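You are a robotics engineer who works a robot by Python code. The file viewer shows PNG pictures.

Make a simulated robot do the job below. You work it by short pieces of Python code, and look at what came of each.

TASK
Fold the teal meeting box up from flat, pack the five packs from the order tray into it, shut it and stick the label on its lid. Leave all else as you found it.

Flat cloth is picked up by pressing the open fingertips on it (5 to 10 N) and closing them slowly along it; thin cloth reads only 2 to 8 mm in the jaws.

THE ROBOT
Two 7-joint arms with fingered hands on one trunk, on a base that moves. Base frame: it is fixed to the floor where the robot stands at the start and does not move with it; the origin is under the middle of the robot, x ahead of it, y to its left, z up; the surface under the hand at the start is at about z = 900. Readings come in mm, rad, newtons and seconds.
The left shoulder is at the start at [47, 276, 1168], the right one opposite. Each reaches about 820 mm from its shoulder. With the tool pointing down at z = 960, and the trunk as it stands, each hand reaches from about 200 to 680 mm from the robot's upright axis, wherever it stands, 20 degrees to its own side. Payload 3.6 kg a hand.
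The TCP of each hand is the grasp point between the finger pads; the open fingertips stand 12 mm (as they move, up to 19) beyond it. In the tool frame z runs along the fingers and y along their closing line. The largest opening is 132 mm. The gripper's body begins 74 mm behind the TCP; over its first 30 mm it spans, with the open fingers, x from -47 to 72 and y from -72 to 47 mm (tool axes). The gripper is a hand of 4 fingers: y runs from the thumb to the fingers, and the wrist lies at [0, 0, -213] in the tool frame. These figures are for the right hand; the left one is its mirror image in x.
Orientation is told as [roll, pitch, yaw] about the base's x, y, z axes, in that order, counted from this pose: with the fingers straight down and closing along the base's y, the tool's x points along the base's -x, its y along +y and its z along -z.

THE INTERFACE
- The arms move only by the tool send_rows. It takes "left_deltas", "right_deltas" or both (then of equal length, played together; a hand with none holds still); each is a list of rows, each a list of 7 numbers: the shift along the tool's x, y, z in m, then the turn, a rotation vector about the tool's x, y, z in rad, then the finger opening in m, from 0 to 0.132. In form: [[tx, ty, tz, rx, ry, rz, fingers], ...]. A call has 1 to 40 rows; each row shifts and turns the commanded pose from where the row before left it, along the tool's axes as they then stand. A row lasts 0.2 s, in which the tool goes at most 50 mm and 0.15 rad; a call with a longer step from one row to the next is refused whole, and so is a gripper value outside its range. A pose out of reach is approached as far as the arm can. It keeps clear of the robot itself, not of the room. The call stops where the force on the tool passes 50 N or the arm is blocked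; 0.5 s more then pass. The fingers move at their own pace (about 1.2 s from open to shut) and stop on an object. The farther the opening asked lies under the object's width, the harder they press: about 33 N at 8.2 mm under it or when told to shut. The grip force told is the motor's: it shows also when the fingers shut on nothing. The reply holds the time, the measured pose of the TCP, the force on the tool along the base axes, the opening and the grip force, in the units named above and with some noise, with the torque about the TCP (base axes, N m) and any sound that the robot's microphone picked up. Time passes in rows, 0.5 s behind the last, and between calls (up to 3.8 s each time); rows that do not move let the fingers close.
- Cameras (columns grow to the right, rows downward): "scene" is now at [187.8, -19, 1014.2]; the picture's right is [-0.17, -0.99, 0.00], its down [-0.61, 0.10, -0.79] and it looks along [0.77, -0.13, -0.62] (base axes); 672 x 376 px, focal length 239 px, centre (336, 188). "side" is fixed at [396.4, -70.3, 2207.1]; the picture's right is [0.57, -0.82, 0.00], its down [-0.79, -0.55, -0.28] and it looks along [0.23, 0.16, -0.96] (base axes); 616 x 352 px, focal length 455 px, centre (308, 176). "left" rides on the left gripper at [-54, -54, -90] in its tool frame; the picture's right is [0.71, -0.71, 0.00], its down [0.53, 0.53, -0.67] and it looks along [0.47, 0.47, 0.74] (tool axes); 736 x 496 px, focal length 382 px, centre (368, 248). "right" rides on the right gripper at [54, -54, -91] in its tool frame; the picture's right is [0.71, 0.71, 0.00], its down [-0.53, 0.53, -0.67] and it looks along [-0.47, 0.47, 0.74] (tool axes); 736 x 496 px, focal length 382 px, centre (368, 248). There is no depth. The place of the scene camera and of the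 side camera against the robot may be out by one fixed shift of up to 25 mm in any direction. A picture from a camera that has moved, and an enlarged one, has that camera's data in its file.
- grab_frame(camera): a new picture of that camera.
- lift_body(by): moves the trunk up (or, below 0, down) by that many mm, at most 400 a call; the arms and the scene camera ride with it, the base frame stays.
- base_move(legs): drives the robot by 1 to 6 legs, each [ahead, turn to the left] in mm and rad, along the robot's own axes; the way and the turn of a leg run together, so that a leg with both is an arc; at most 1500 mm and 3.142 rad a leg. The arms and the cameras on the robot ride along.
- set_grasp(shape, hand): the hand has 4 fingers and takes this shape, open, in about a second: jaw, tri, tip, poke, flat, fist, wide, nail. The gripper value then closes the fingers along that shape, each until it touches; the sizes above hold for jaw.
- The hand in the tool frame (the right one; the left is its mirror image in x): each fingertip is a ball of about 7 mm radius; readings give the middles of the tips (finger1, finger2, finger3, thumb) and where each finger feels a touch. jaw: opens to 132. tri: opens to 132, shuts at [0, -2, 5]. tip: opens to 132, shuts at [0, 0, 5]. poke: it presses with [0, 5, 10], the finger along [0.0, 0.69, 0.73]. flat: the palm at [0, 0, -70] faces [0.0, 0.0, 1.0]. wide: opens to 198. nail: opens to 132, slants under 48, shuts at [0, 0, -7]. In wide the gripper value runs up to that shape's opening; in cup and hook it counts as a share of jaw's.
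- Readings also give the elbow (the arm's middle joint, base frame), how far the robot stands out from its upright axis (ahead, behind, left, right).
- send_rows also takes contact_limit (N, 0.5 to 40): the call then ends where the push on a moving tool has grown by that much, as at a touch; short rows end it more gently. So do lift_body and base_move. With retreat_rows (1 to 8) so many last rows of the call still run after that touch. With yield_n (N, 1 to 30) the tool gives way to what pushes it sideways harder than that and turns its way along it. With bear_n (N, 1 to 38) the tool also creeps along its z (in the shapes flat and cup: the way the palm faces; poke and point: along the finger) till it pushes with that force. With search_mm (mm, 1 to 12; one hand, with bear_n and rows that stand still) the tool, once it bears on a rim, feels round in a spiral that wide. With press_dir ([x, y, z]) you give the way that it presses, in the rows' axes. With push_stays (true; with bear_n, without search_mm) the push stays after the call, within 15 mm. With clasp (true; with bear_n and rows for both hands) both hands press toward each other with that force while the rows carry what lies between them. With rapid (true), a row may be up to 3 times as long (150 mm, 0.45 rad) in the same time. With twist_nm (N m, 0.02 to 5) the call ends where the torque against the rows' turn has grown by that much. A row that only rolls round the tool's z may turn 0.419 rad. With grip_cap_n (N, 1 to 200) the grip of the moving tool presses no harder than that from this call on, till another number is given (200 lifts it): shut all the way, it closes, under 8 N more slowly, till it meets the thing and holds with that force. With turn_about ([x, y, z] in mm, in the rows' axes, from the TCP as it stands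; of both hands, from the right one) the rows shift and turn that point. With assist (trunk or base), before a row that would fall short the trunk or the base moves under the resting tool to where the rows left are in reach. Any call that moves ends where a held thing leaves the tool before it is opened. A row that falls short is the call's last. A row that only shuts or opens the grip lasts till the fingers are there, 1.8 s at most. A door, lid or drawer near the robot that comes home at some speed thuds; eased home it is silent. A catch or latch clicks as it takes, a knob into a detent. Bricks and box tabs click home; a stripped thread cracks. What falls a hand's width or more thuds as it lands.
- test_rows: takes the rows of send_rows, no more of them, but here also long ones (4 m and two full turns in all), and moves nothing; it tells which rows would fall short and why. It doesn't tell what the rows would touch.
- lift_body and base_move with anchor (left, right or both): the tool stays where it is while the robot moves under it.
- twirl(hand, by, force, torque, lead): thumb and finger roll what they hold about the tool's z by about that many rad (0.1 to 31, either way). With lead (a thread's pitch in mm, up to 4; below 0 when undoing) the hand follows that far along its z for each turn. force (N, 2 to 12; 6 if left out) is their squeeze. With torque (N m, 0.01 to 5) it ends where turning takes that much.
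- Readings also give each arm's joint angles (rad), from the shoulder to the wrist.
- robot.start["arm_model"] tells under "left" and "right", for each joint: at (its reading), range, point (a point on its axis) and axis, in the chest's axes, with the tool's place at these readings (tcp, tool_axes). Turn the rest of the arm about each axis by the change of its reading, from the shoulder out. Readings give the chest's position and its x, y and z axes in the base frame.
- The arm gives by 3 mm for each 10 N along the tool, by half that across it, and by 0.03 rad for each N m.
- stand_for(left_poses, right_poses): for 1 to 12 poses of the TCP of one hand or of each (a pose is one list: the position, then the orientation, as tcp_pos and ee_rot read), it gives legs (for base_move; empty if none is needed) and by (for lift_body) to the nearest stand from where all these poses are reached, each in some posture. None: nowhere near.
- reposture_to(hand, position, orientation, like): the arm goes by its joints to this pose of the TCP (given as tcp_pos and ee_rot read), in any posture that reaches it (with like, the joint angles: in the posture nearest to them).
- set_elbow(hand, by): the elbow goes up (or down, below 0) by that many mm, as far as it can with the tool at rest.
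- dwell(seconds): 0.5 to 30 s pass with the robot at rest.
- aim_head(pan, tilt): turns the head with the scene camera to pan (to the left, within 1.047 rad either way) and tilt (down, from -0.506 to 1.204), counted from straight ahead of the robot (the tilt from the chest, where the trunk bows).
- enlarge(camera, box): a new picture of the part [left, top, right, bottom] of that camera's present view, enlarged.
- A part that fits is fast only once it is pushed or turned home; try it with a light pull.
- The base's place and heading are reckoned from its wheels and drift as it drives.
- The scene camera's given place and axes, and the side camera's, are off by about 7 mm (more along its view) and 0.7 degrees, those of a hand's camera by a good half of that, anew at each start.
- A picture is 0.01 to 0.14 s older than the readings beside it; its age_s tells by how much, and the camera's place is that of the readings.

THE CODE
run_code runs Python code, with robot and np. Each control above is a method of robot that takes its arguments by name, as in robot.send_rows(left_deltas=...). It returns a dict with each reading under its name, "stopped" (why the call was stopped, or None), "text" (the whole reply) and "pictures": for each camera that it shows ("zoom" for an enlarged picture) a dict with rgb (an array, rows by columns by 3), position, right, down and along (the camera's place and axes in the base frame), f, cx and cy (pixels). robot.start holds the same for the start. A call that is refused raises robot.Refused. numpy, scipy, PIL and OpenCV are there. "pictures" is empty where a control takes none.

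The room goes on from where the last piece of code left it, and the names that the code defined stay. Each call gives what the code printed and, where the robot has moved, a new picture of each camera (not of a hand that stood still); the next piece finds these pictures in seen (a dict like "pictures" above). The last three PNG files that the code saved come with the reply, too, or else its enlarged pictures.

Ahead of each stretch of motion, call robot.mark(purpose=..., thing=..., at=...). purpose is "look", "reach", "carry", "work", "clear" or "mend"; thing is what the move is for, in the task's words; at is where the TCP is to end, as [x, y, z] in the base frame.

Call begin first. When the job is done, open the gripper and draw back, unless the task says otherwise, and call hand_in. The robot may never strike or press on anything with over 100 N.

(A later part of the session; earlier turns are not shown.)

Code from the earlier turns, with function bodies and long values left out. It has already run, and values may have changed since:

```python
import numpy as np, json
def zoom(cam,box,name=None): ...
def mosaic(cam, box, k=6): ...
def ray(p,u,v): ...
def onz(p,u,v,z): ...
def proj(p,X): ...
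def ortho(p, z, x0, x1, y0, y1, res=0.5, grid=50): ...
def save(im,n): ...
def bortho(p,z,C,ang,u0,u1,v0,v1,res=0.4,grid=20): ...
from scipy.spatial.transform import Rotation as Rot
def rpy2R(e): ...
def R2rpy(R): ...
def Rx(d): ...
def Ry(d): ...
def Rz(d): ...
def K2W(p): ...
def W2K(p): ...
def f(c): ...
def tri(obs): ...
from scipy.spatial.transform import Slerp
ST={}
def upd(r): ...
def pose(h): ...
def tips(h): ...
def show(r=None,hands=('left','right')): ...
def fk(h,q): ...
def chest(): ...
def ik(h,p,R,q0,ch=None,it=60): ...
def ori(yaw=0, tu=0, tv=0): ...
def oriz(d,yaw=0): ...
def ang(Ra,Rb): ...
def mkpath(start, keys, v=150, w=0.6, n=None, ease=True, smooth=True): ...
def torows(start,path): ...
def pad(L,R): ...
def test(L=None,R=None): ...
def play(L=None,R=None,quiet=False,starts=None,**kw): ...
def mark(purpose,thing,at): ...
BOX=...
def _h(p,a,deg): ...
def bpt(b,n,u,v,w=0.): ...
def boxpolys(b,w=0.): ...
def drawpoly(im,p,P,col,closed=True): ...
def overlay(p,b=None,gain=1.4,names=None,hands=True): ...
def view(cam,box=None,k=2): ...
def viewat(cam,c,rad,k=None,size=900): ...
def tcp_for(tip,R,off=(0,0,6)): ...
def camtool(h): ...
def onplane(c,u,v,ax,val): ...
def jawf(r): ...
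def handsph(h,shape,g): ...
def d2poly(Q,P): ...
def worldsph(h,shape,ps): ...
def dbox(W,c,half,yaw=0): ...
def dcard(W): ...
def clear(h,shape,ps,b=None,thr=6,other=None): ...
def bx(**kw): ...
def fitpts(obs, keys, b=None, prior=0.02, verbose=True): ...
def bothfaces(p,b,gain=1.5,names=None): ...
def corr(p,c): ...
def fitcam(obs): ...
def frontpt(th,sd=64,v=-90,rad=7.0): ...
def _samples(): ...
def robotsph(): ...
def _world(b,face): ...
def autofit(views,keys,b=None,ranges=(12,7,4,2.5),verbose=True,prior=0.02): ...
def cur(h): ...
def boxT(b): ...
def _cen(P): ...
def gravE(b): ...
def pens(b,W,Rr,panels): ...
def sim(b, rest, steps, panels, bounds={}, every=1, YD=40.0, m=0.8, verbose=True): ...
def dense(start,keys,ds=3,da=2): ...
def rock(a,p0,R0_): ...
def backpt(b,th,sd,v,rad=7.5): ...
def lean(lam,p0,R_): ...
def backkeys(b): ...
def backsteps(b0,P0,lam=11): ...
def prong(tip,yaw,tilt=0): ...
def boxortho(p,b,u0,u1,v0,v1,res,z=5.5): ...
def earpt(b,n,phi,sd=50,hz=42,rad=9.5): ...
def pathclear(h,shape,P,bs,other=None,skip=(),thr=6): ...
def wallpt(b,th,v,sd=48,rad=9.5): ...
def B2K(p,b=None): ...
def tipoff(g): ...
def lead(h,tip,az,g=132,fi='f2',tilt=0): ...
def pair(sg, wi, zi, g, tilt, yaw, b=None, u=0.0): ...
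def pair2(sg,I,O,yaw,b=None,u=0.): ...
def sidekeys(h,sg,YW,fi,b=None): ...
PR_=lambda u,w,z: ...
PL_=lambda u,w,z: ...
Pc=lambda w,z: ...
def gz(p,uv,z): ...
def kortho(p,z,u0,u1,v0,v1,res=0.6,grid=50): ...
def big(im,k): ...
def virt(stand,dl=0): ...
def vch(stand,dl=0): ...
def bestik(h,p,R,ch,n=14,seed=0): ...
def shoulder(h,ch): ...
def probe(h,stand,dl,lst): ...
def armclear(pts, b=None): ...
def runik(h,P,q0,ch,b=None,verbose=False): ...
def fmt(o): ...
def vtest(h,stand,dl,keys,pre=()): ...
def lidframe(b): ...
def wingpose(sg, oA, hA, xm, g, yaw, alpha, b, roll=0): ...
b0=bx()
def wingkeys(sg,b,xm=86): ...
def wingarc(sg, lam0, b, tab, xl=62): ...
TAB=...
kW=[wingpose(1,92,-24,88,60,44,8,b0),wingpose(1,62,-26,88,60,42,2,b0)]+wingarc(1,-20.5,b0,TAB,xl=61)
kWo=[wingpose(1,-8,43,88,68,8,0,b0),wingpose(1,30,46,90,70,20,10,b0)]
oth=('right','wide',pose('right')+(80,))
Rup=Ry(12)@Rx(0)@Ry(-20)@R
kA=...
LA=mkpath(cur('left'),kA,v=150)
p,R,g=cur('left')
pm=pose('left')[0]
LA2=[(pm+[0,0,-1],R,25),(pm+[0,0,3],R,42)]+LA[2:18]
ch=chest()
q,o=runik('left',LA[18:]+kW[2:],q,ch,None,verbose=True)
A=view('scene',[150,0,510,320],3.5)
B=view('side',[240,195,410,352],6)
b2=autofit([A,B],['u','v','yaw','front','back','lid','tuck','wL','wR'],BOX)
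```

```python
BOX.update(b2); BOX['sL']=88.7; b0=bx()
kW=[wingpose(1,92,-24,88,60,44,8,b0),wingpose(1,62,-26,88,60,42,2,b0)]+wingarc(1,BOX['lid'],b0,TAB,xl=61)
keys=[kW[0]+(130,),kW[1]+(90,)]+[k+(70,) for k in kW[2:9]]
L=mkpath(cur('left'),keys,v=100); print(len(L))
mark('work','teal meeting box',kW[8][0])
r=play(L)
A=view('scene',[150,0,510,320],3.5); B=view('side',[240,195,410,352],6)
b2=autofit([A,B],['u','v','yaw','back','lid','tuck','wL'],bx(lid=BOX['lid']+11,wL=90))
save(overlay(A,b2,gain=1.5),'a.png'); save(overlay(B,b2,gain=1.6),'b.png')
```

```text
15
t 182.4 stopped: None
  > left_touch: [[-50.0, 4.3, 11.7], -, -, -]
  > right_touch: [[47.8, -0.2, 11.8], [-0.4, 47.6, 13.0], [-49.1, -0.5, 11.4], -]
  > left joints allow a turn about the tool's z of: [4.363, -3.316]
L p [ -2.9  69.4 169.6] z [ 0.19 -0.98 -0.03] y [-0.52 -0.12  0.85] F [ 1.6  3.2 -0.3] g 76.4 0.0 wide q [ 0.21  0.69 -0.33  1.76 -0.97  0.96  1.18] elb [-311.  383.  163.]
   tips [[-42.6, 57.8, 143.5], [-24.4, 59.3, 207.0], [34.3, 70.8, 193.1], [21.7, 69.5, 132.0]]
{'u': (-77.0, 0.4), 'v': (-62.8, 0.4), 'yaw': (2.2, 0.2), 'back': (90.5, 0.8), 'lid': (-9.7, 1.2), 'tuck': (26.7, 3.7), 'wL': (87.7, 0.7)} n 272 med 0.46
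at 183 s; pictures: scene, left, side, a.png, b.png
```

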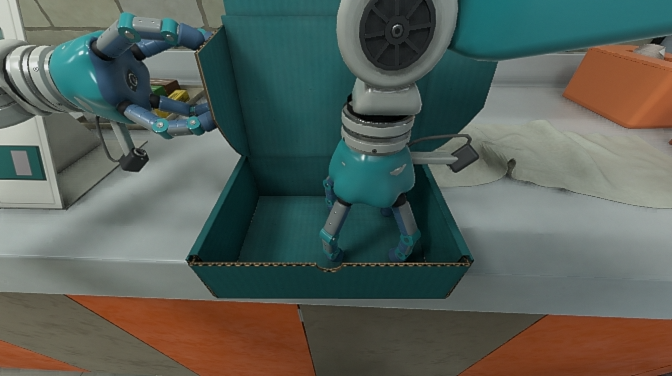

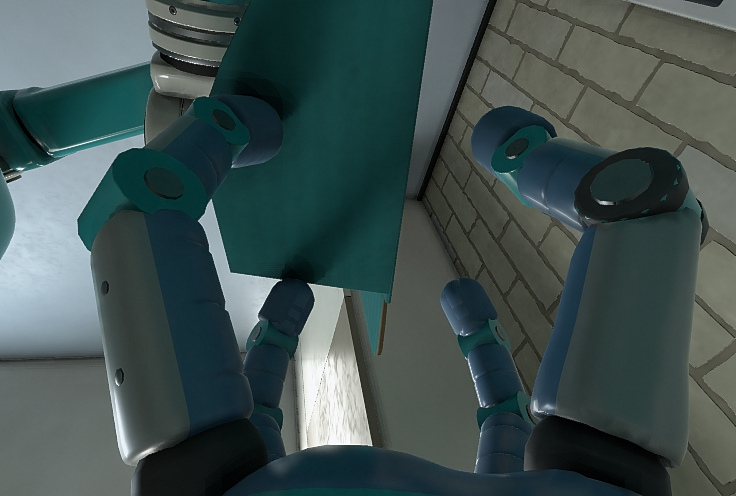

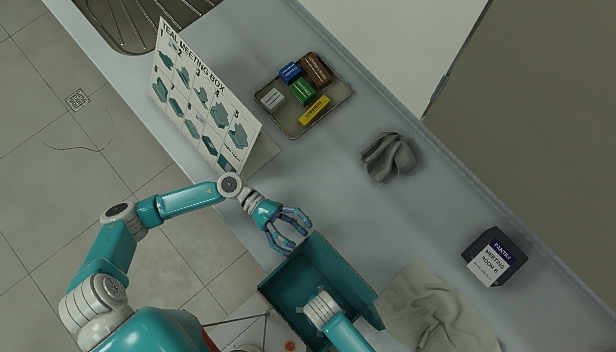

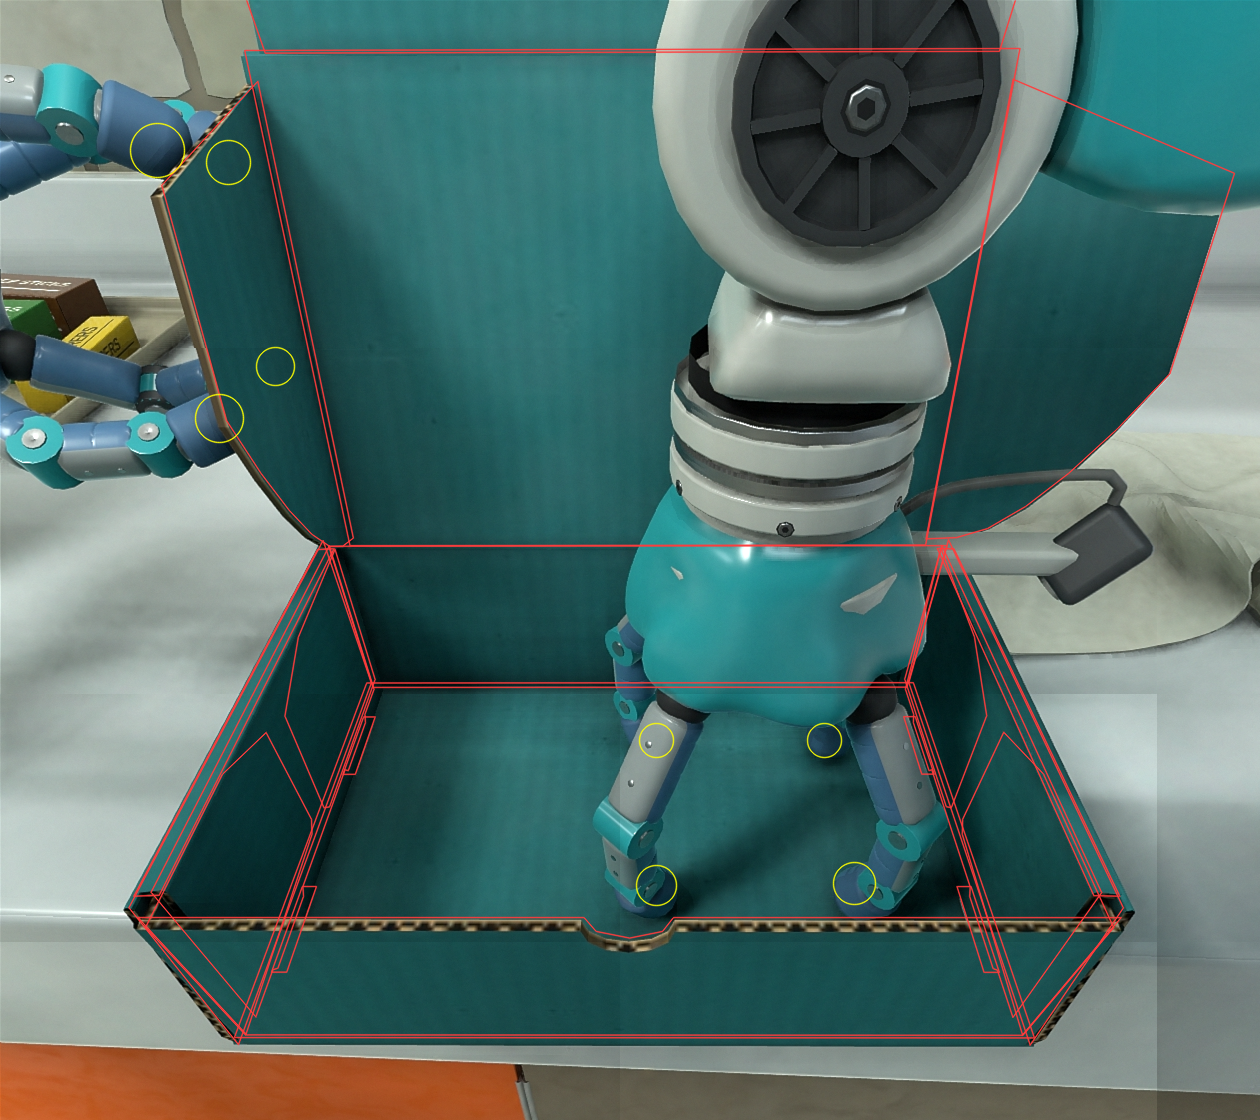

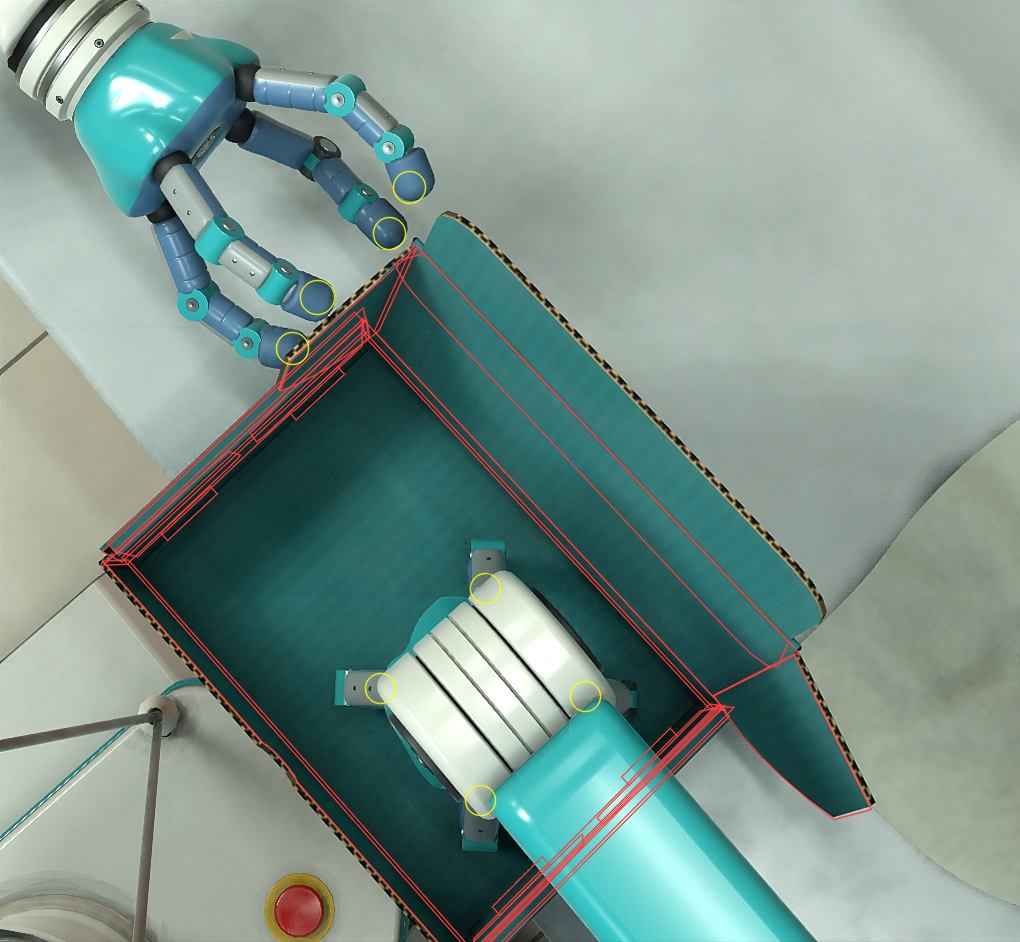

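```python
BOX.update(b2); BOX['tuck']=0.
bq=dict(b0,back=88.)
kS=wingarc(1,b0['lid'],bq,[(105,9,51,78,5),(118,6,50,72,5),(130,4,49,60,5),(139,3,49,52,6)],xl=61)
L=mkpath(cur('left'),kS,v=50); L+= [L[-1]]
mark('work','teal meeting box',kS[-1][0])
r=play(L)
A=view('scene',[150,0,510,320],3.5); B=view('side',[240,195,410,352],6)
b2=autofit([A,B],['u','v','yaw','back','lid','wL'],bx(lid=b0['lid']+3,back=88,wL=137))
save(overlay(A,b2,gain=1.5),'a.png'); save(overlay(B,b2,gain=1.6),'b.png')
```

```text
t 184.8 stopped: None
  > left_touch: [[-18.7, -3.6, 8.9], [3.4, 21.5, 10.6], [22.3, 3.0, 3.7], [-4.5, -23.5, 4.0]]
  > right_touch: [[49.3, 1.0, 12.0], [1.3, 48.8, 11.3], [-46.2, 0.4, 12.7], -]
  > left joints allow a turn about the tool's z of: [4.363, -3.142]
L p [ 12.5  29.5 162.5] z [ 0.14 -0.99 -0.03] y [-0.43 -0.09  0.9 ] F [1.3 8.6 1.8] g 42.8 2.4 wide q [ 0.32  0.64 -0.43  1.68 -0.98  0.94  1.27] elb [-280.  365.  163.]
   tips [[-5.9, 26.2, 152.9], [2.6, 24.8, 183.1], [35.9, 28.7, 174.5], [23.9, 28.3, 138.5]]
{'u': (-76.6, 0.4), 'v': (-65.3, 0.4), 'yaw': (1.1, 0.2), 'back': (90.9, 0.7), 'lid': (-18.3, 0.9), 'wL': (140.6, 0.8)} n 321 med 0.48
at 185 s; pictures: scene, left, side, a.png, b.png
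```

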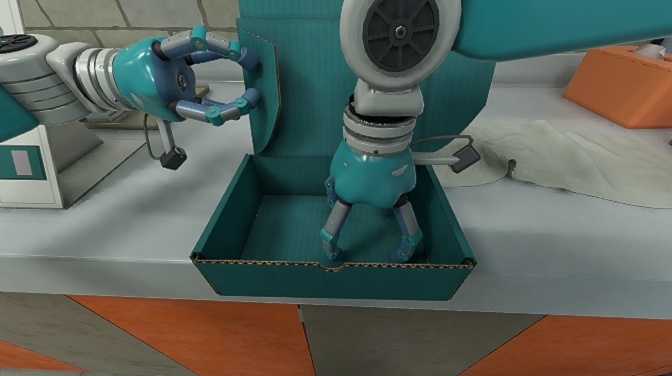

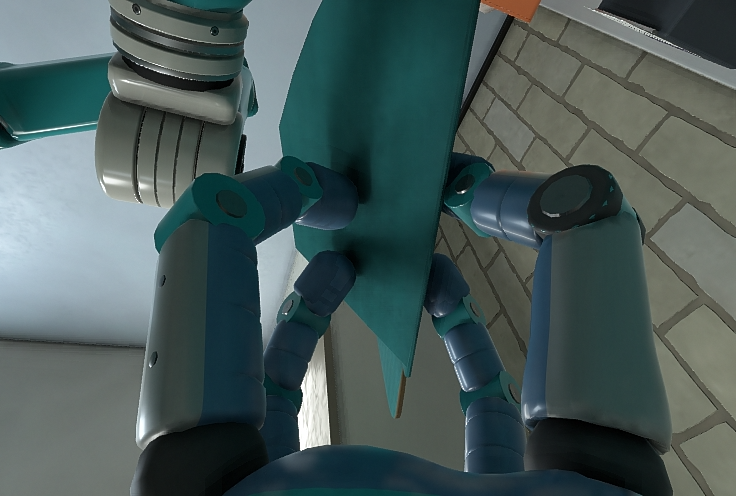

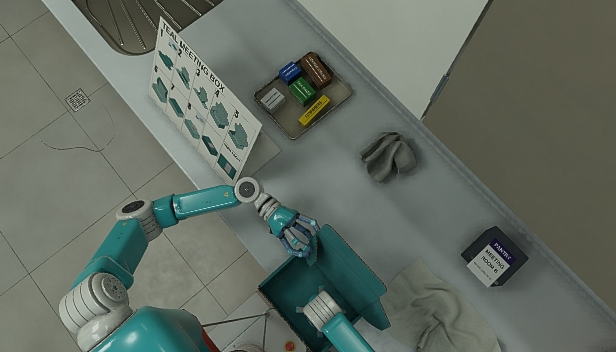

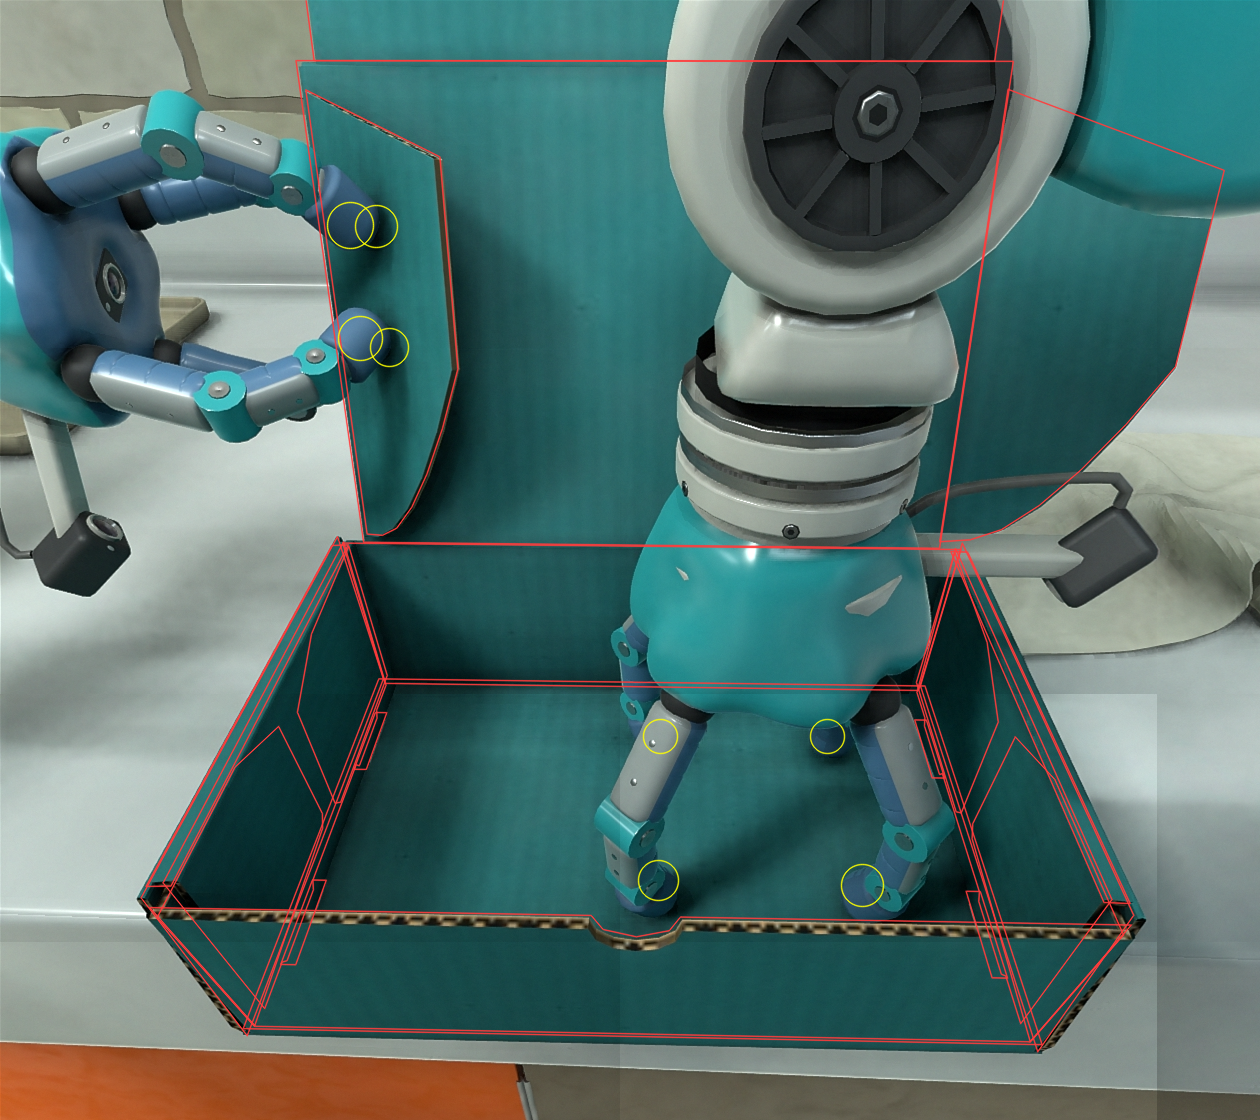

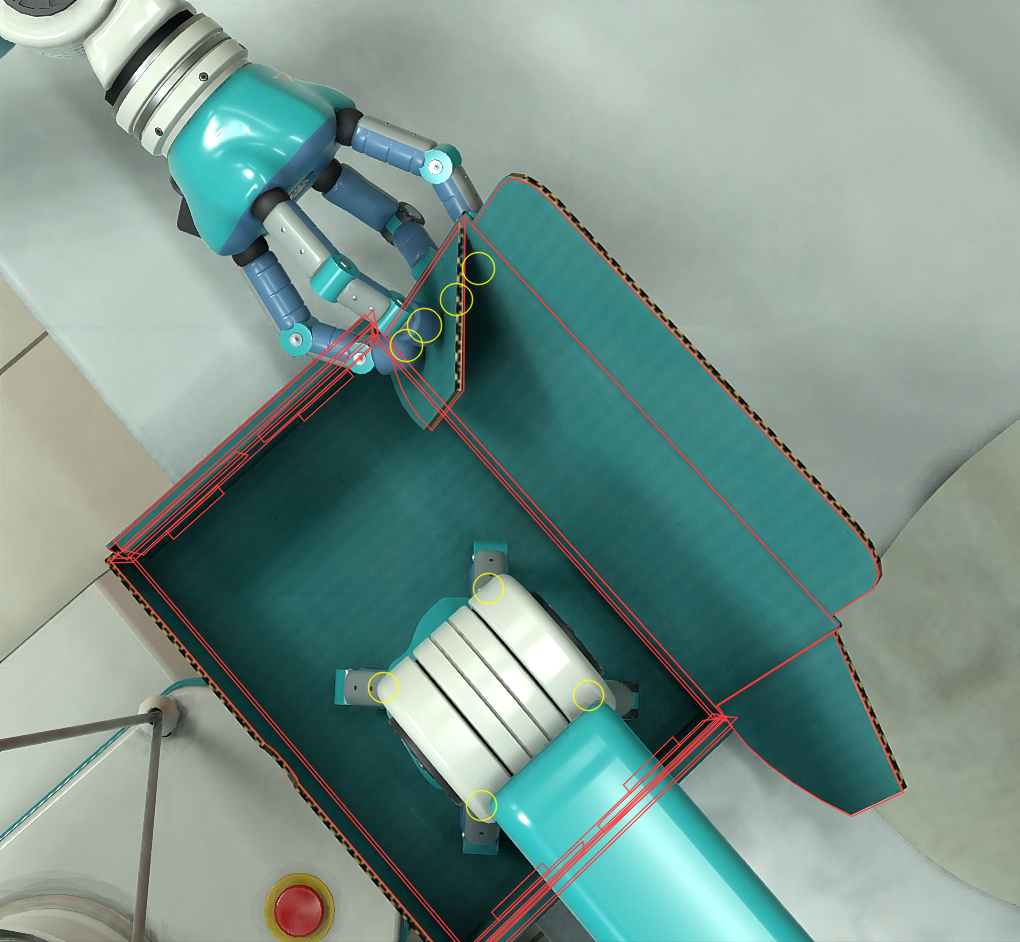

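```python
BOX.update(b2); bq=bx()
kO=[wingpose(1,-14,38,86,64,8,0,bq),wingpose(1,10,46,90,70,14,6,bq),wingpose(1,34,60,94,70,24,16,bq)]
L=mkpath(cur('left'),kO,v=80)
mark('clear','teal meeting box',kO[-1][0])
r=play(L)
A=view('scene',[150,0,510,320],3.5); B=view('side',[240,195,410,352],6)
b2=autofit([A,B],['u','v','yaw','back','lid','wL','wR'],bx(wL=97))
save(overlay(A,b2,gain=1.5),'a.png'); save(overlay(B,b2,gain=1.6),'b.png')
```

```text
t 186.6 stopped: None
  > right_touch: [[49.0, -1.1, 12.7], [-0.2, 49.0, 13.0], [-47.2, -1.1, 13.5], -]
  > left joints allow a turn about the tool's z of: [4.887, -3.316]
L p [-11.1  90.7 175.4] z [ 0.31 -0.87 -0.38] y [-0.33 -0.47  0.82] F [ 0.3  0.4 -0.2] g 68.8 0.0 wide q [ 0.28  1.05 -0.48  2.06 -1.31  0.67  1.8 ] elb [-308.  451.  246.]
   tips [[-45.5, 81.0, 156.1], [-23.0, 67.2, 207.2], [27.2, 91.9, 191.5], [4.1, 105.8, 139.9]]
{'u': (-76.7, 0.5), 'v': (-65.0, 0.4), 'yaw': (1.1, 0.2), 'back': (90.6, 0.9), 'lid': (-17.3, 1.1), 'wL': (97.6, 0.6), 'wR': (12.6, 1.4)} n 307 med 0.49
at 187 s; pictures: scene, left, side, a.png, b.png
```

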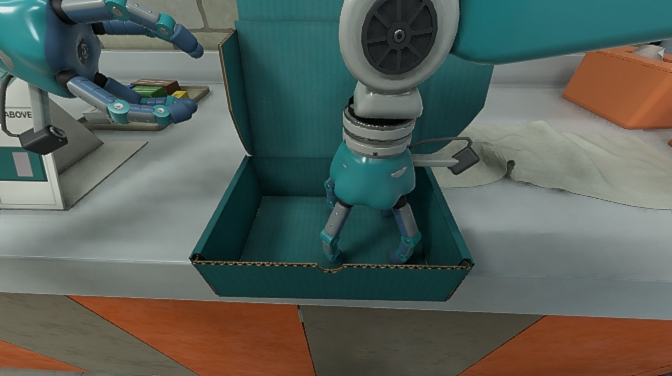

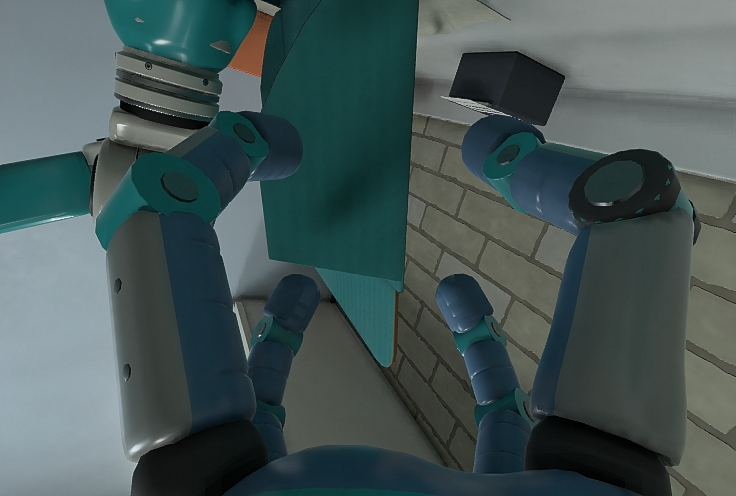

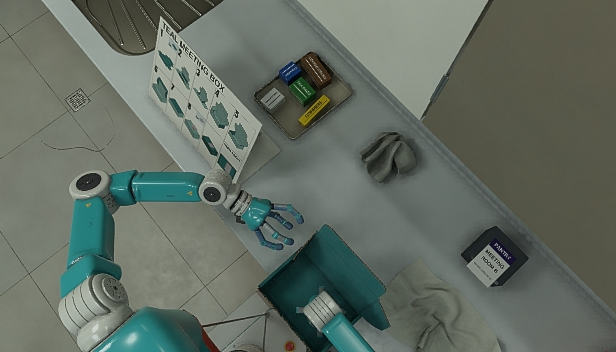

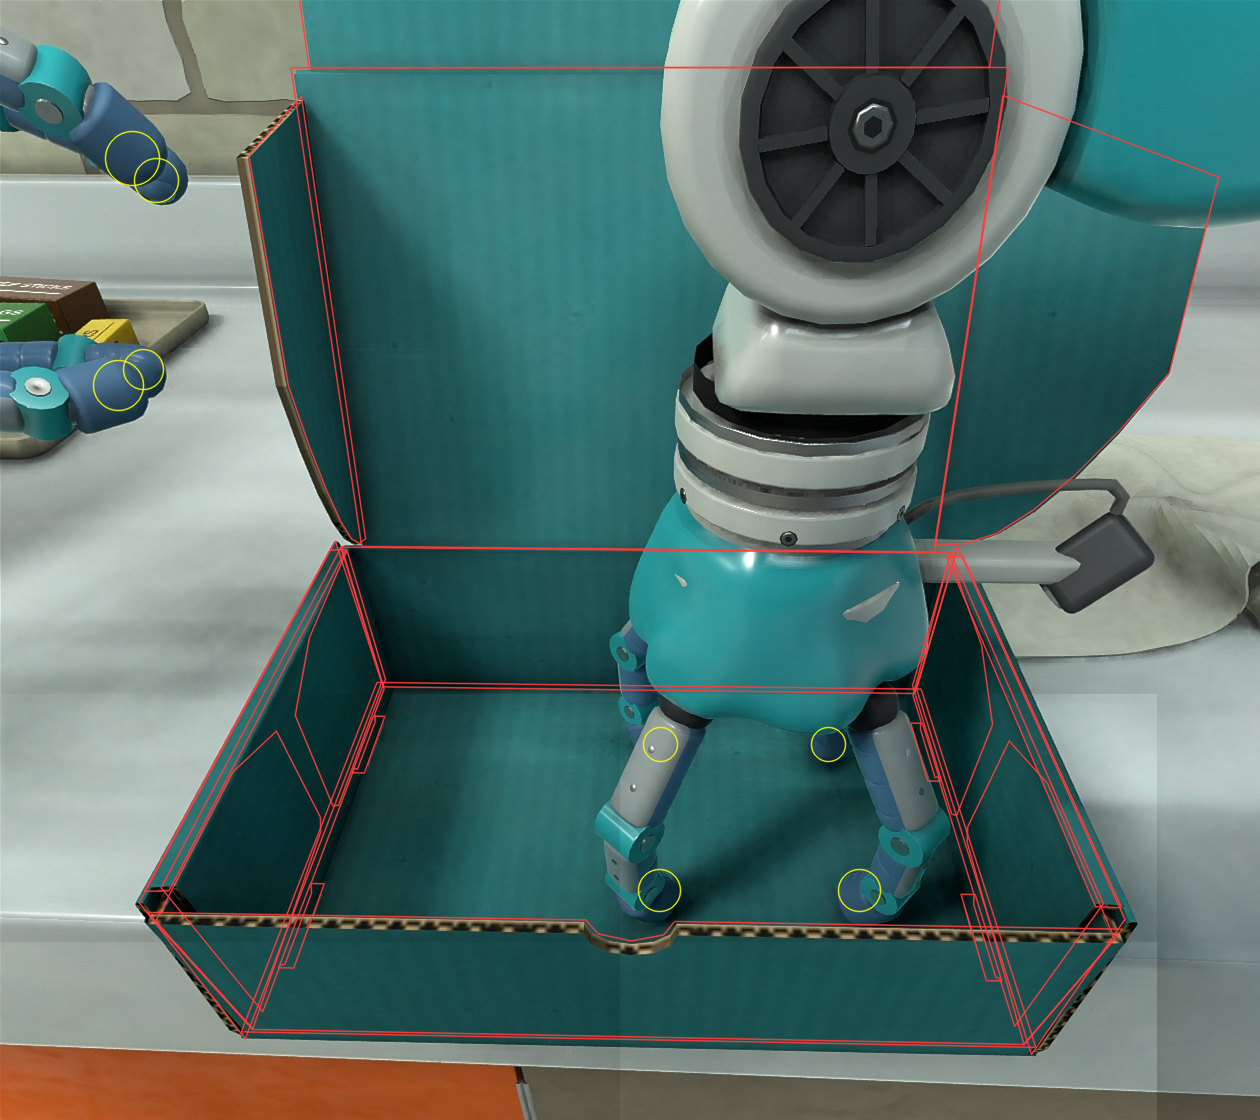

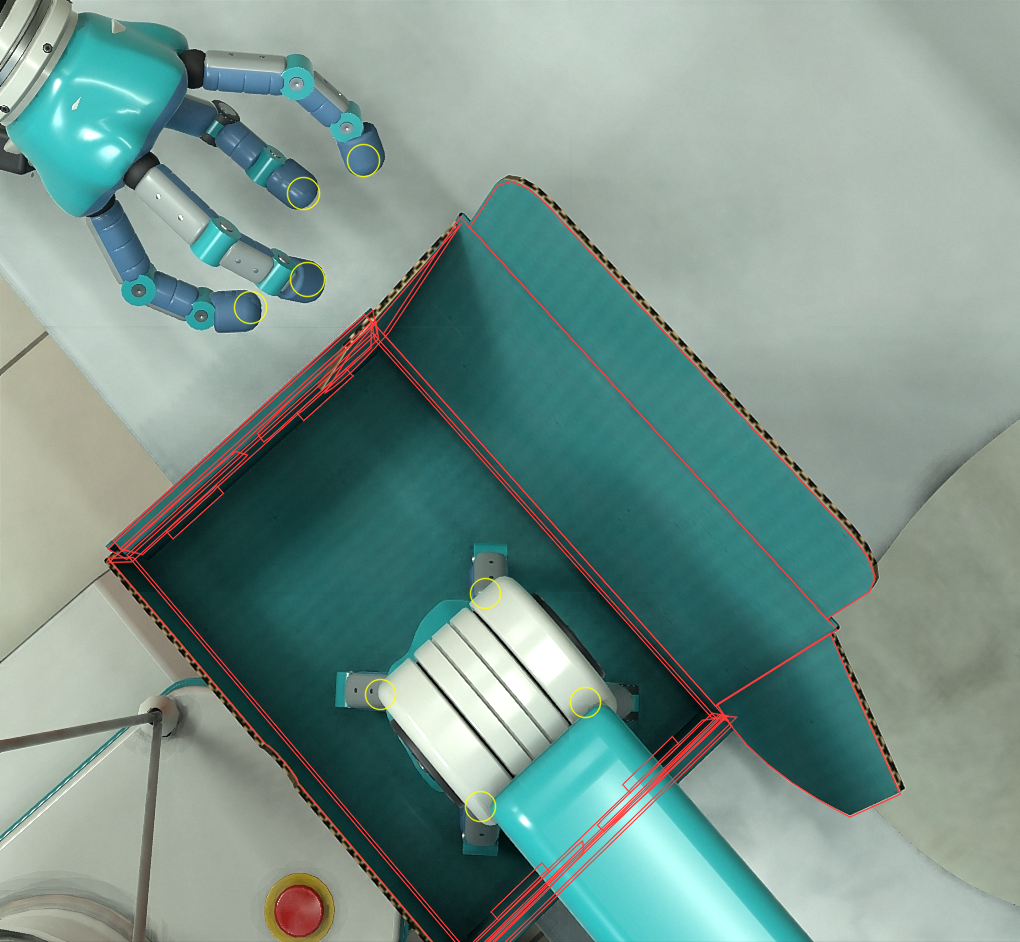

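```python
BOX.update(b2); BOX['wL']=97; b0=bx()
TABR=[(10,0,57,60,40),(20,4,57,60,40),(32,8,57,60,38),(45,11,57,60,33),(60,12,57,62,26),(75,11,56,68,17),(90,9,54,76,9)]
kWR=[wingpose(-1,92,-14,88,60,42,8,b0),wingpose(-1,63,-14,88,60,40,2,b0)]+wingarc(-1,b0['lid'],b0,TABR,xl=61)
def B2Kp(x,y,z,b=None): b=b or BOX; return np.array([b['u'],b['v'],0])+Rz(b['yaw'])@np.array([x,y,0.])+[0,0,z]
RLd=ori(135+b0['yaw']); pL=B2Kp(12,-5,21)
c=cur('left'); sl=Slerp([0,1],Rot.from_matrix([c[1],RLd]))
kL=[(np.array([-62,70,160.]),sl(0.35).as_matrix(),80),(B2Kp(-5,25,125),sl(0.85).as_matrix(),105),(B2Kp(6,-5,92),RLd,115),(pL,RLd,118,120)]
pr=pose('right'); c2=cur('right'); sr=Slerp([0,1],Rot.from_matrix([pr[1],kWR[0][1]]))
kR=[(pr[0]+[0,0,10],pr[1],78),(pr[0]+[-3,0,80],pr[1],70),(np.array([-70,-160,125.]),sr(0.2).as_matrix(),64),(np.array([-45,-240,135.]),sr(0.6).as_matrix(),60),(np.array([10,-288,138.]),sr(0.95).as_matrix(),60),kWR[0]]
Lp=mkpath(c,kL,v=150); Rp=mkpath(c2,kR,v=170,w=0.7); print(len(Lp),len(Rp))
n=max(len(Lp),len(Rp)); Lp=mkpath(c,kL,v=150,n=n); Rp=mkpath(c2,kR,v=170,w=0.7,n=n)
for i,(a,b_) in enumerate(zip(Lp,Rp)): print(i,a[0].round(0),b_[0].round(0),clear('left','wide',a,b0,thr=8,other=('right','wide',b_)),clear('right','wide',b_,b0,thr=8))
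q,o=runik('right',Rp+kWR[1:],ST['right_joint angles'],chest(),None); print(fmt(o),q.round(2))
q,o=runik('left',Lp,ST['left_joint angles'],chest(),None); print(fmt(o),q.round(2))
test(Lp,Rp+kWR[1:]);
for k in kWR: print(k[0].round(0),[c for c in clear('right','wide',k,b0,thr=20,other=('left','wide',Lp[-1])) if c[1] not in('wR','lid')])
```

```text
15 16
0 [-19.  90. 174.] [ -73. -104.   25.] [] []
1 [-34.  87. 171.] [ -74. -104.   61.] [] []
2 [-47.  82. 167.] [ -76. -104.   92.] [] []
3 [-58.  75. 163.] [ -75. -116.  110.] [] []
4 [-64.  67. 158.] [ -72. -148.  122.] [('f3T', 'wL', 3.6)] []
5 [-69.  53. 154.] [ -68. -171.  127.] [('f3d', 'wL', -8.7)] []
6 [-74.  35. 149.] [ -64. -190.  130.] [('f3p', 'wL', -9.5)] []
7 [-78.  13. 144.] [ -59. -208.  132.] [] []
8 [-80.  -9. 138.] [ -52. -225.  134.] [('thd', 'wL', -2.2)] []
9 [-82. -30. 130.] [ -45. -240.  135.] [('thm', 'wL', -1.8)] []
10 [-81. -49. 119.] [ -36. -256.  136.] [] []
11 [-72. -68.  99.] [ -23. -271.  136.] [] []
12 [-69. -70.  78.] [  -8. -283.  137.] [] []
13 [-66. -70.  56.] [  11. -288.  138.] [('f3d', 'back', 6.8), ('thd', 'back', 6.8)] []
14 [-65. -70.  33.] [  40. -286.  146.] [('f3d', 'back', 5.4), ('thd', 'back', 5.4)] []
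15 [-65. -70.  21.] [  58. -283.  152.] [('f1T', 'floor', 4.4), ('f2T', 'floor', 4.4), ('f3T', 'floor', 4.4), ('thT', 'floor', 4.4), ('f3d', 'back', 5.2), ('thd', 'back', 5.2), ('f1T', 'counter', 7.2), ('f2T', 'counter', 7.2), ('f3T', 'counter', 7.2), ('thT', 'counter', 7.2)] []
{'err': 0.0, 'ea': 0.0, 'marg': 0.24, 'j': 4, 'at': [-52.0, -225.0, 134.0], 'card': 400, 'lid': 999, 'ez': 239} [ 1.07  1.06 -1.69  1.79  0.65  0.69 -0.18]
{'err': 0.0, 'ea': 0.0, 'marg': 0.26, 'j': 4, 'at': [-69.0, 53.0, 154.0], 'card': 115, 'lid': 999, 'ez': 257} [ 1.09  0.33 -1.35  1.65 -2.03  1.48  2.31]
TEST every row is in reach
left fingertips at the last pose, as now bent (base frame): [[383.0, -27.0, 916.0], [370.0, -84.0, 915.0], [426.0, -97.0, 915.0], [439.0, -40.0, 916.0]]
right fingertips at the last pose, as now bent (base frame): [[397.0, -177.0, 1039.0], [406.0, -179.0, 1105.0], [467.0, -203.0, 1095.0], [458.0, -202.0, 1030.0]]
[  58. -283.  152.] []
[  58. -254.  151.] []
[  43. -249.  154.] []
[  28. -248.  159.] []
[  11. -244.  162.] []
[  -3. -237.  164.] []
[ -13. -224.  165.] []
[ -14. -208.  168.] []
[  -9. -191.  171.] []
at 187 s; pictures: scene, side
```

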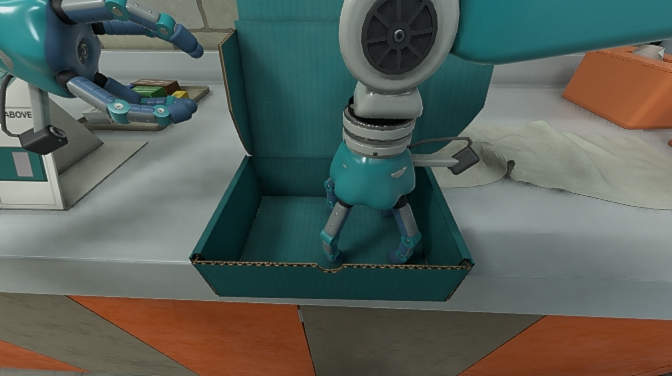

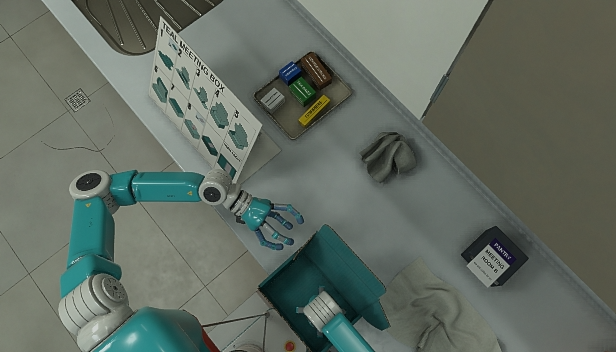

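```python
kL=[(np.array([-75,88,162.]),sl(0.25).as_matrix(),66),(np.array([-108,40,148.]),sl(0.6).as_matrix(),66),(B2Kp(-22,15,122),sl(0.92).as_matrix(),80),(B2Kp(0,-5,88),RLd,108),(pL,RLd,116,120)]
n=18; Lp=mkpath(c,kL,v=150,n=n); Rp=mkpath(c2,kR,v=170,w=0.7,n=n)
bad=[(i,clear('left','wide',a,b0,thr=7,other=('right','wide',b_)),clear('right','wide',b_,b0,thr=7)) for i,(a,b_) in enumerate(zip(Lp,Rp))]
bad=[x for x in bad if x[1] or x[2]]; print(bad)
if all(x[0]>=n-2 for x in bad):
    mark('reach','teal meeting box',pL)
    r=play(Lp,Rp)
    p,R,g=cur('left'); mark('work','teal meeting box',p+[0,0,-5])
    r=play([(p+[0,0,-3],R,g)]*4,bear_n=22,push_stays=True)
```

```text
[(0, [], [('f1T', 'floor', 6.6), ('f2T', 'floor', 6.9), ('f3T', 'floor', 6.8), ('thT', 'floor', 6.5)]), (16, [('f3d', 'back', 6.4), ('thd', 'back', 6.4)], []), (17, [('f1T', 'floor', 4.4), ('f2T', 'floor', 4.4), ('f3T', 'floor', 4.4), ('thT', 'floor', 4.4), ('f3d', 'back', 5.8), ('thd', 'back', 5.8)], [])]
at 187 s; pictures: none, as the robot has not moved
```

```python
mark('reach','teal meeting box',pL)
r=play(Lp,Rp)
if not r['stopped']:
    p,R,g=cur('left'); mark('work','teal meeting box',p+[0,0,-5])
    r=play([(p+[0,0,-3],R,g)]*4,bear_n=22,push_stays=True)
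A=view('scene',[150,0,560,320],3); B=view('side',[240,195,410,352],6)
b2=autofit([A,B],['u','v','yaw','back','lid','wL','wR'],bx())
save(overlay(A,b2,gain=1.5),'a.png'); save(overlay(B,b2,gain=1.6),'b.png')
```

```text
t 190.8 stopped: None
  > left joints allow a turn about the tool's z of: [5.411, -1.222]
  > right joints allow a turn about the tool's z of: [4.189, -5.061]
L p [-65.2 -68.7  19.9] z [-0.  0. -1.] y [-0.7  -0.72 -0.  ] F [ 0.2 -1.   0.4] g 114.2 0.0 wide q [ 1.07  0.33 -1.32  1.66 -2.05  1.52  2.31] elb [-107.  217.  263.]
   tips [[-110.6, -24.1, 15.1], [-110.3, -116.1, 15.2], [-17.7, -114.3, 14.8], [-20.0, -22.4, 15.3]]
R p [  59.4 -283.3  151.3] z [ 0.58  0.75 -0.33] y [-0.24  0.54  0.8 ] F [-0.2 -0.5  0.7] g 60.4 0.1 wide q [ 0.6   1.2  -1.02  1.98  1.39 -0.06 -0.8 ] elb [-260. -640.  312.]
   tips [[33.9, -265.2, 130.6], [54.2, -259.1, 179.3], [91.9, -293.0, 167.5], [71.7, -299.5, 120.1]]
t 192.1 stopped: None
  > left_touch: [[-69.4, -0.1, 11.5], [0.4, 68.7, 10.5], [67.7, -0.1, 10.4], [-0.2, -67.8, 10.3]]
  > left joints allow a turn about the tool's z of: [5.411, -1.222]
L p [-62.7 -68.5  13.7] z [-0. -0. -1.] y [-0.7  -0.72  0.  ] F [-1.1  2.5 23.5] g 114.6 0.1 wide q [ 1.06  0.32 -1.33  1.64 -2.06  1.5   2.29] elb [-111.  216.  258.]
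   tips [[-109.2, -23.4, 8.8], [-107.8, -115.9, 9.2], [-17.1, -112.9, 8.8], [-17.4, -22.3, 8.9]]
{'u': (-76.6, 0.4), 'v': (-64.9, 0.4), 'yaw': (1.1, 0.2), 'back': (91.4, 1.0), 'lid': (-18.5, 1.4), 'wL': (97.8, 0.9), 'wR': (11.7, 1.5)} n 322 med 0.45
at 192 s; pictures: scene, right, left, side, a.png, b.png
```

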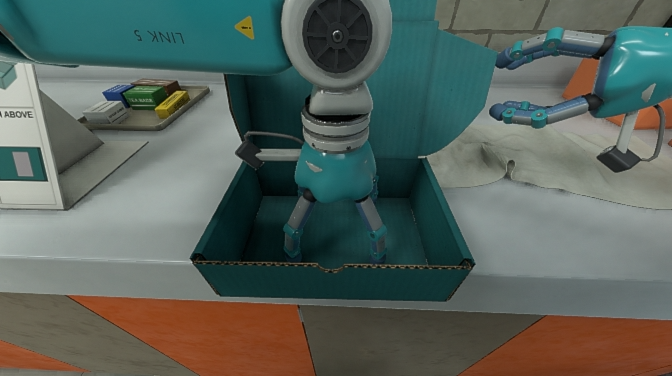

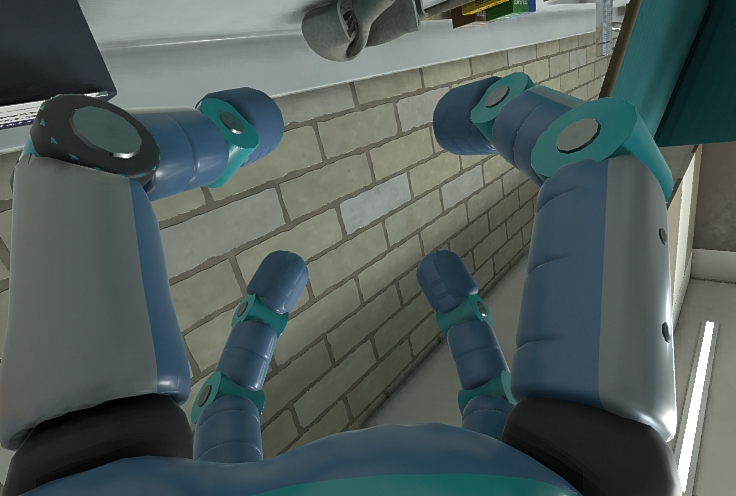

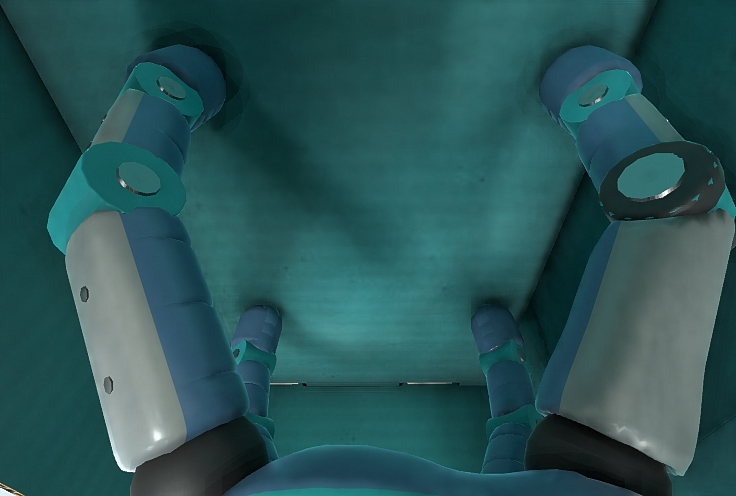

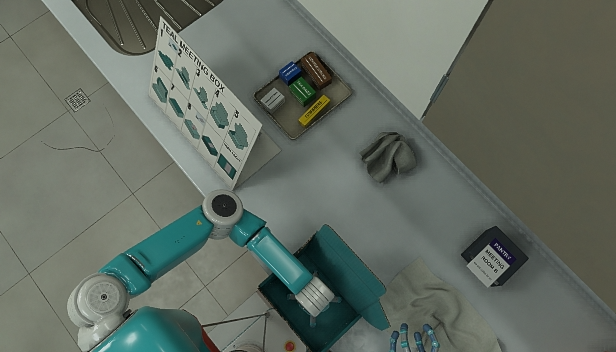

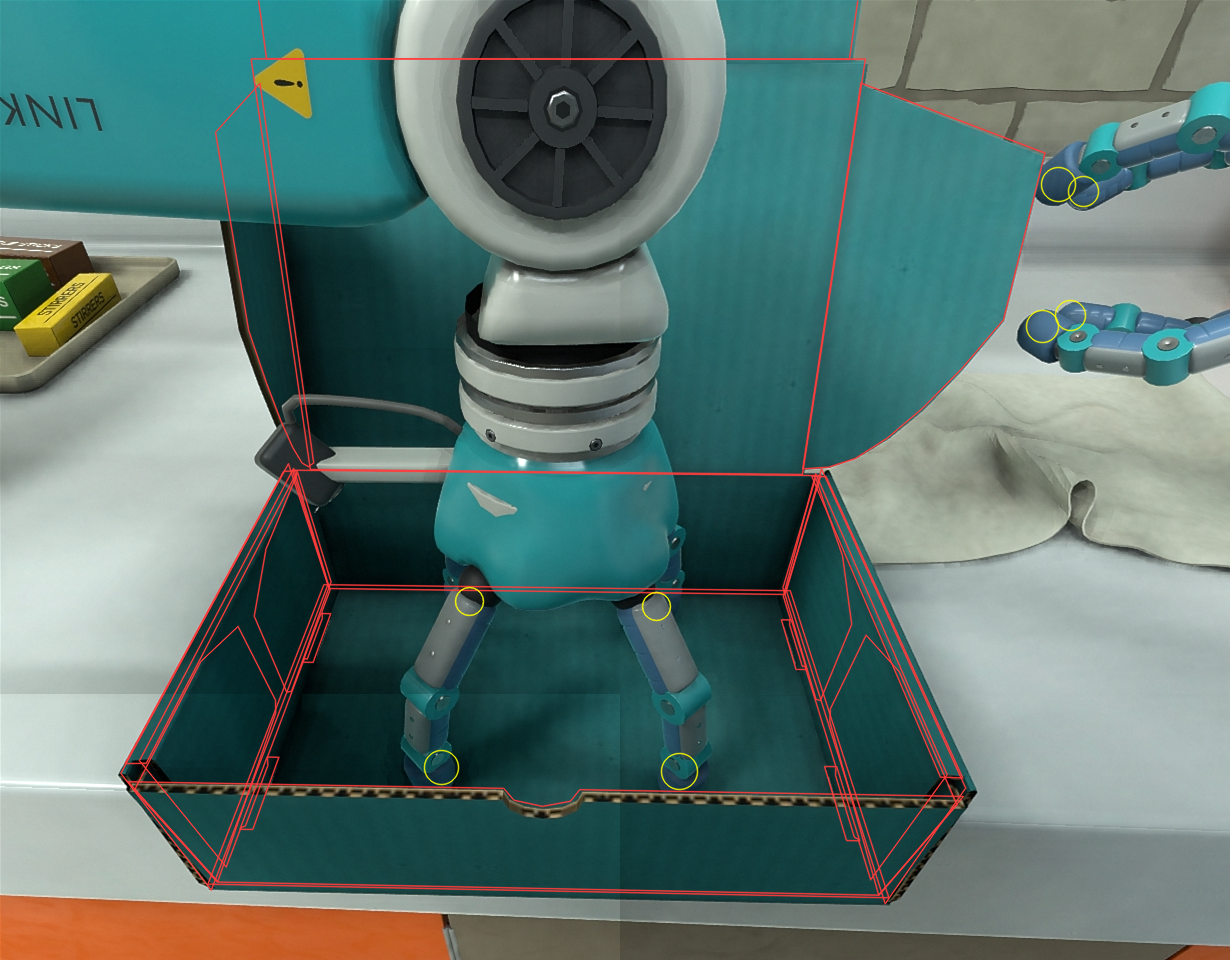

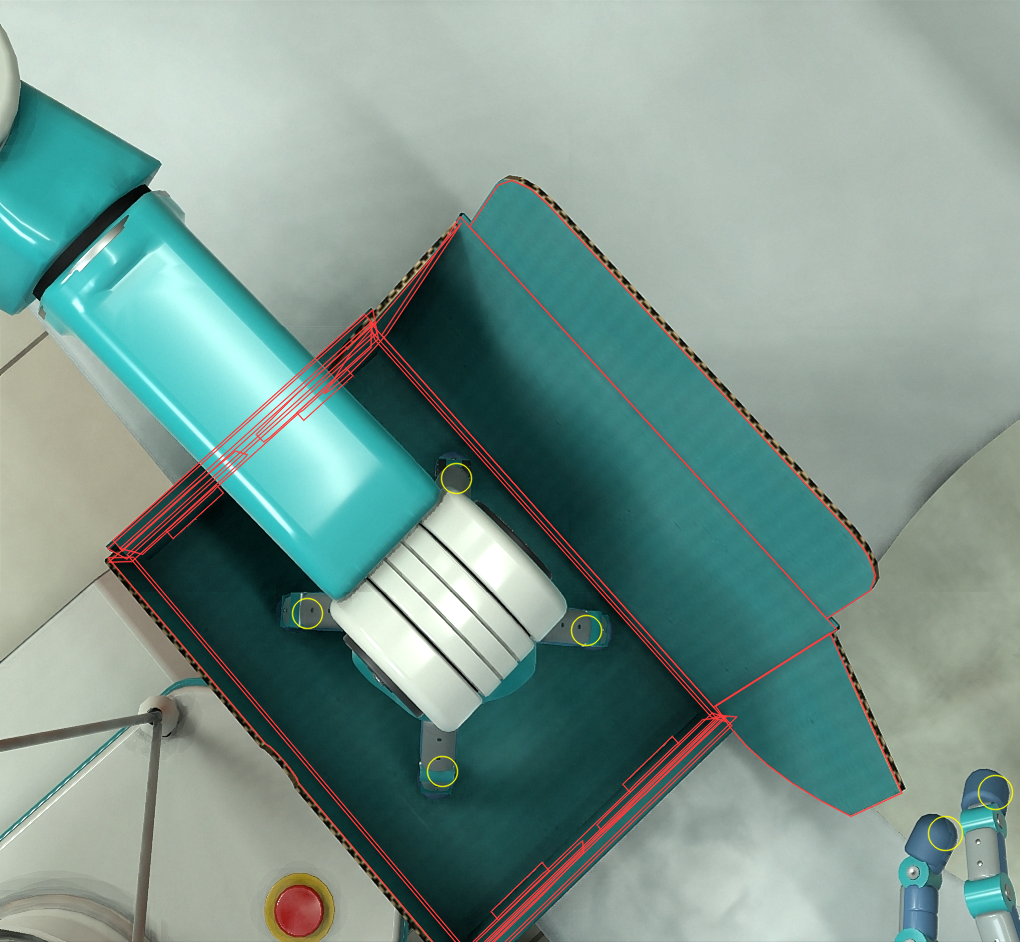

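```python
BOX.update(b2); b0=bx()
TABR=[(10,0,57,60,40),(20,3,57,60,40),(32,6,57,60,38),(45,8,57,60,33),(60,9,57,62,26),(75,8,55,68,17),(90,7,53,76,9)]
kWR=[wingpose(-1,63,-14,88,60,40,2,b0)]+wingarc(-1,b0['lid'],b0,TABR,xl=61)
Rp=mkpath(cur('right'),[kWR[0]+(90,)]+[k+(70,) for k in kWR[1:]],v=100); print(len(Rp))
mark('work','teal meeting box',kWR[-1][0])
r=play(None,Rp)
A=view('scene',[150,0,560,320],3); B=view('side',[240,195,440,352],5.5)
b2=autofit([A,B],['u','v','yaw','back','lid','wL','wR'],bx(lid=b0['lid']+7,wR=90))
save(overlay(A,b2,gain=1.5),'a.png'); save(overlay(B,b2,gain=1.6),'b.png')
```

```text
11
t 194.8 stopped: None
  > left_touch: [[-69.5, -1.6, 11.0], [0.1, 69.3, 11.8], [71.1, -0.6, 11.6], [-0.5, -68.7, 10.6]]
  > right_touch: [[51.3, 3.4, 11.8], -, -, -]
  > right joints allow a turn about the tool's z of: [3.491, -4.189]
R p [  -5.4 -191.5  170.8] z [ 0.13  0.99 -0.03] y [-0.57  0.1   0.82] F [ 0.3 -2.   0.6] g 77.0 0.0 wide q [ 1.06  1.06 -1.67  1.79  0.62  0.68 -0.11] elb [-169. -590.  349.]
   tips [[-45.0, -181.9, 142.2], [-29.9, -182.1, 206.6], [31.8, -191.2, 196.3], [20.1, -190.8, 134.7]]
{'u': (-76.7, 0.4), 'v': (-65.2, 0.4), 'yaw': (1.0, 0.2), 'back': (92.1, 1.6), 'lid': (-9.9, 2.1), 'wL': (97.6, 1.0), 'wR': (90.6, 0.8)} n 278 med 0.45
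at 195 s; pictures: scene, right, side, a.png, b.png
```

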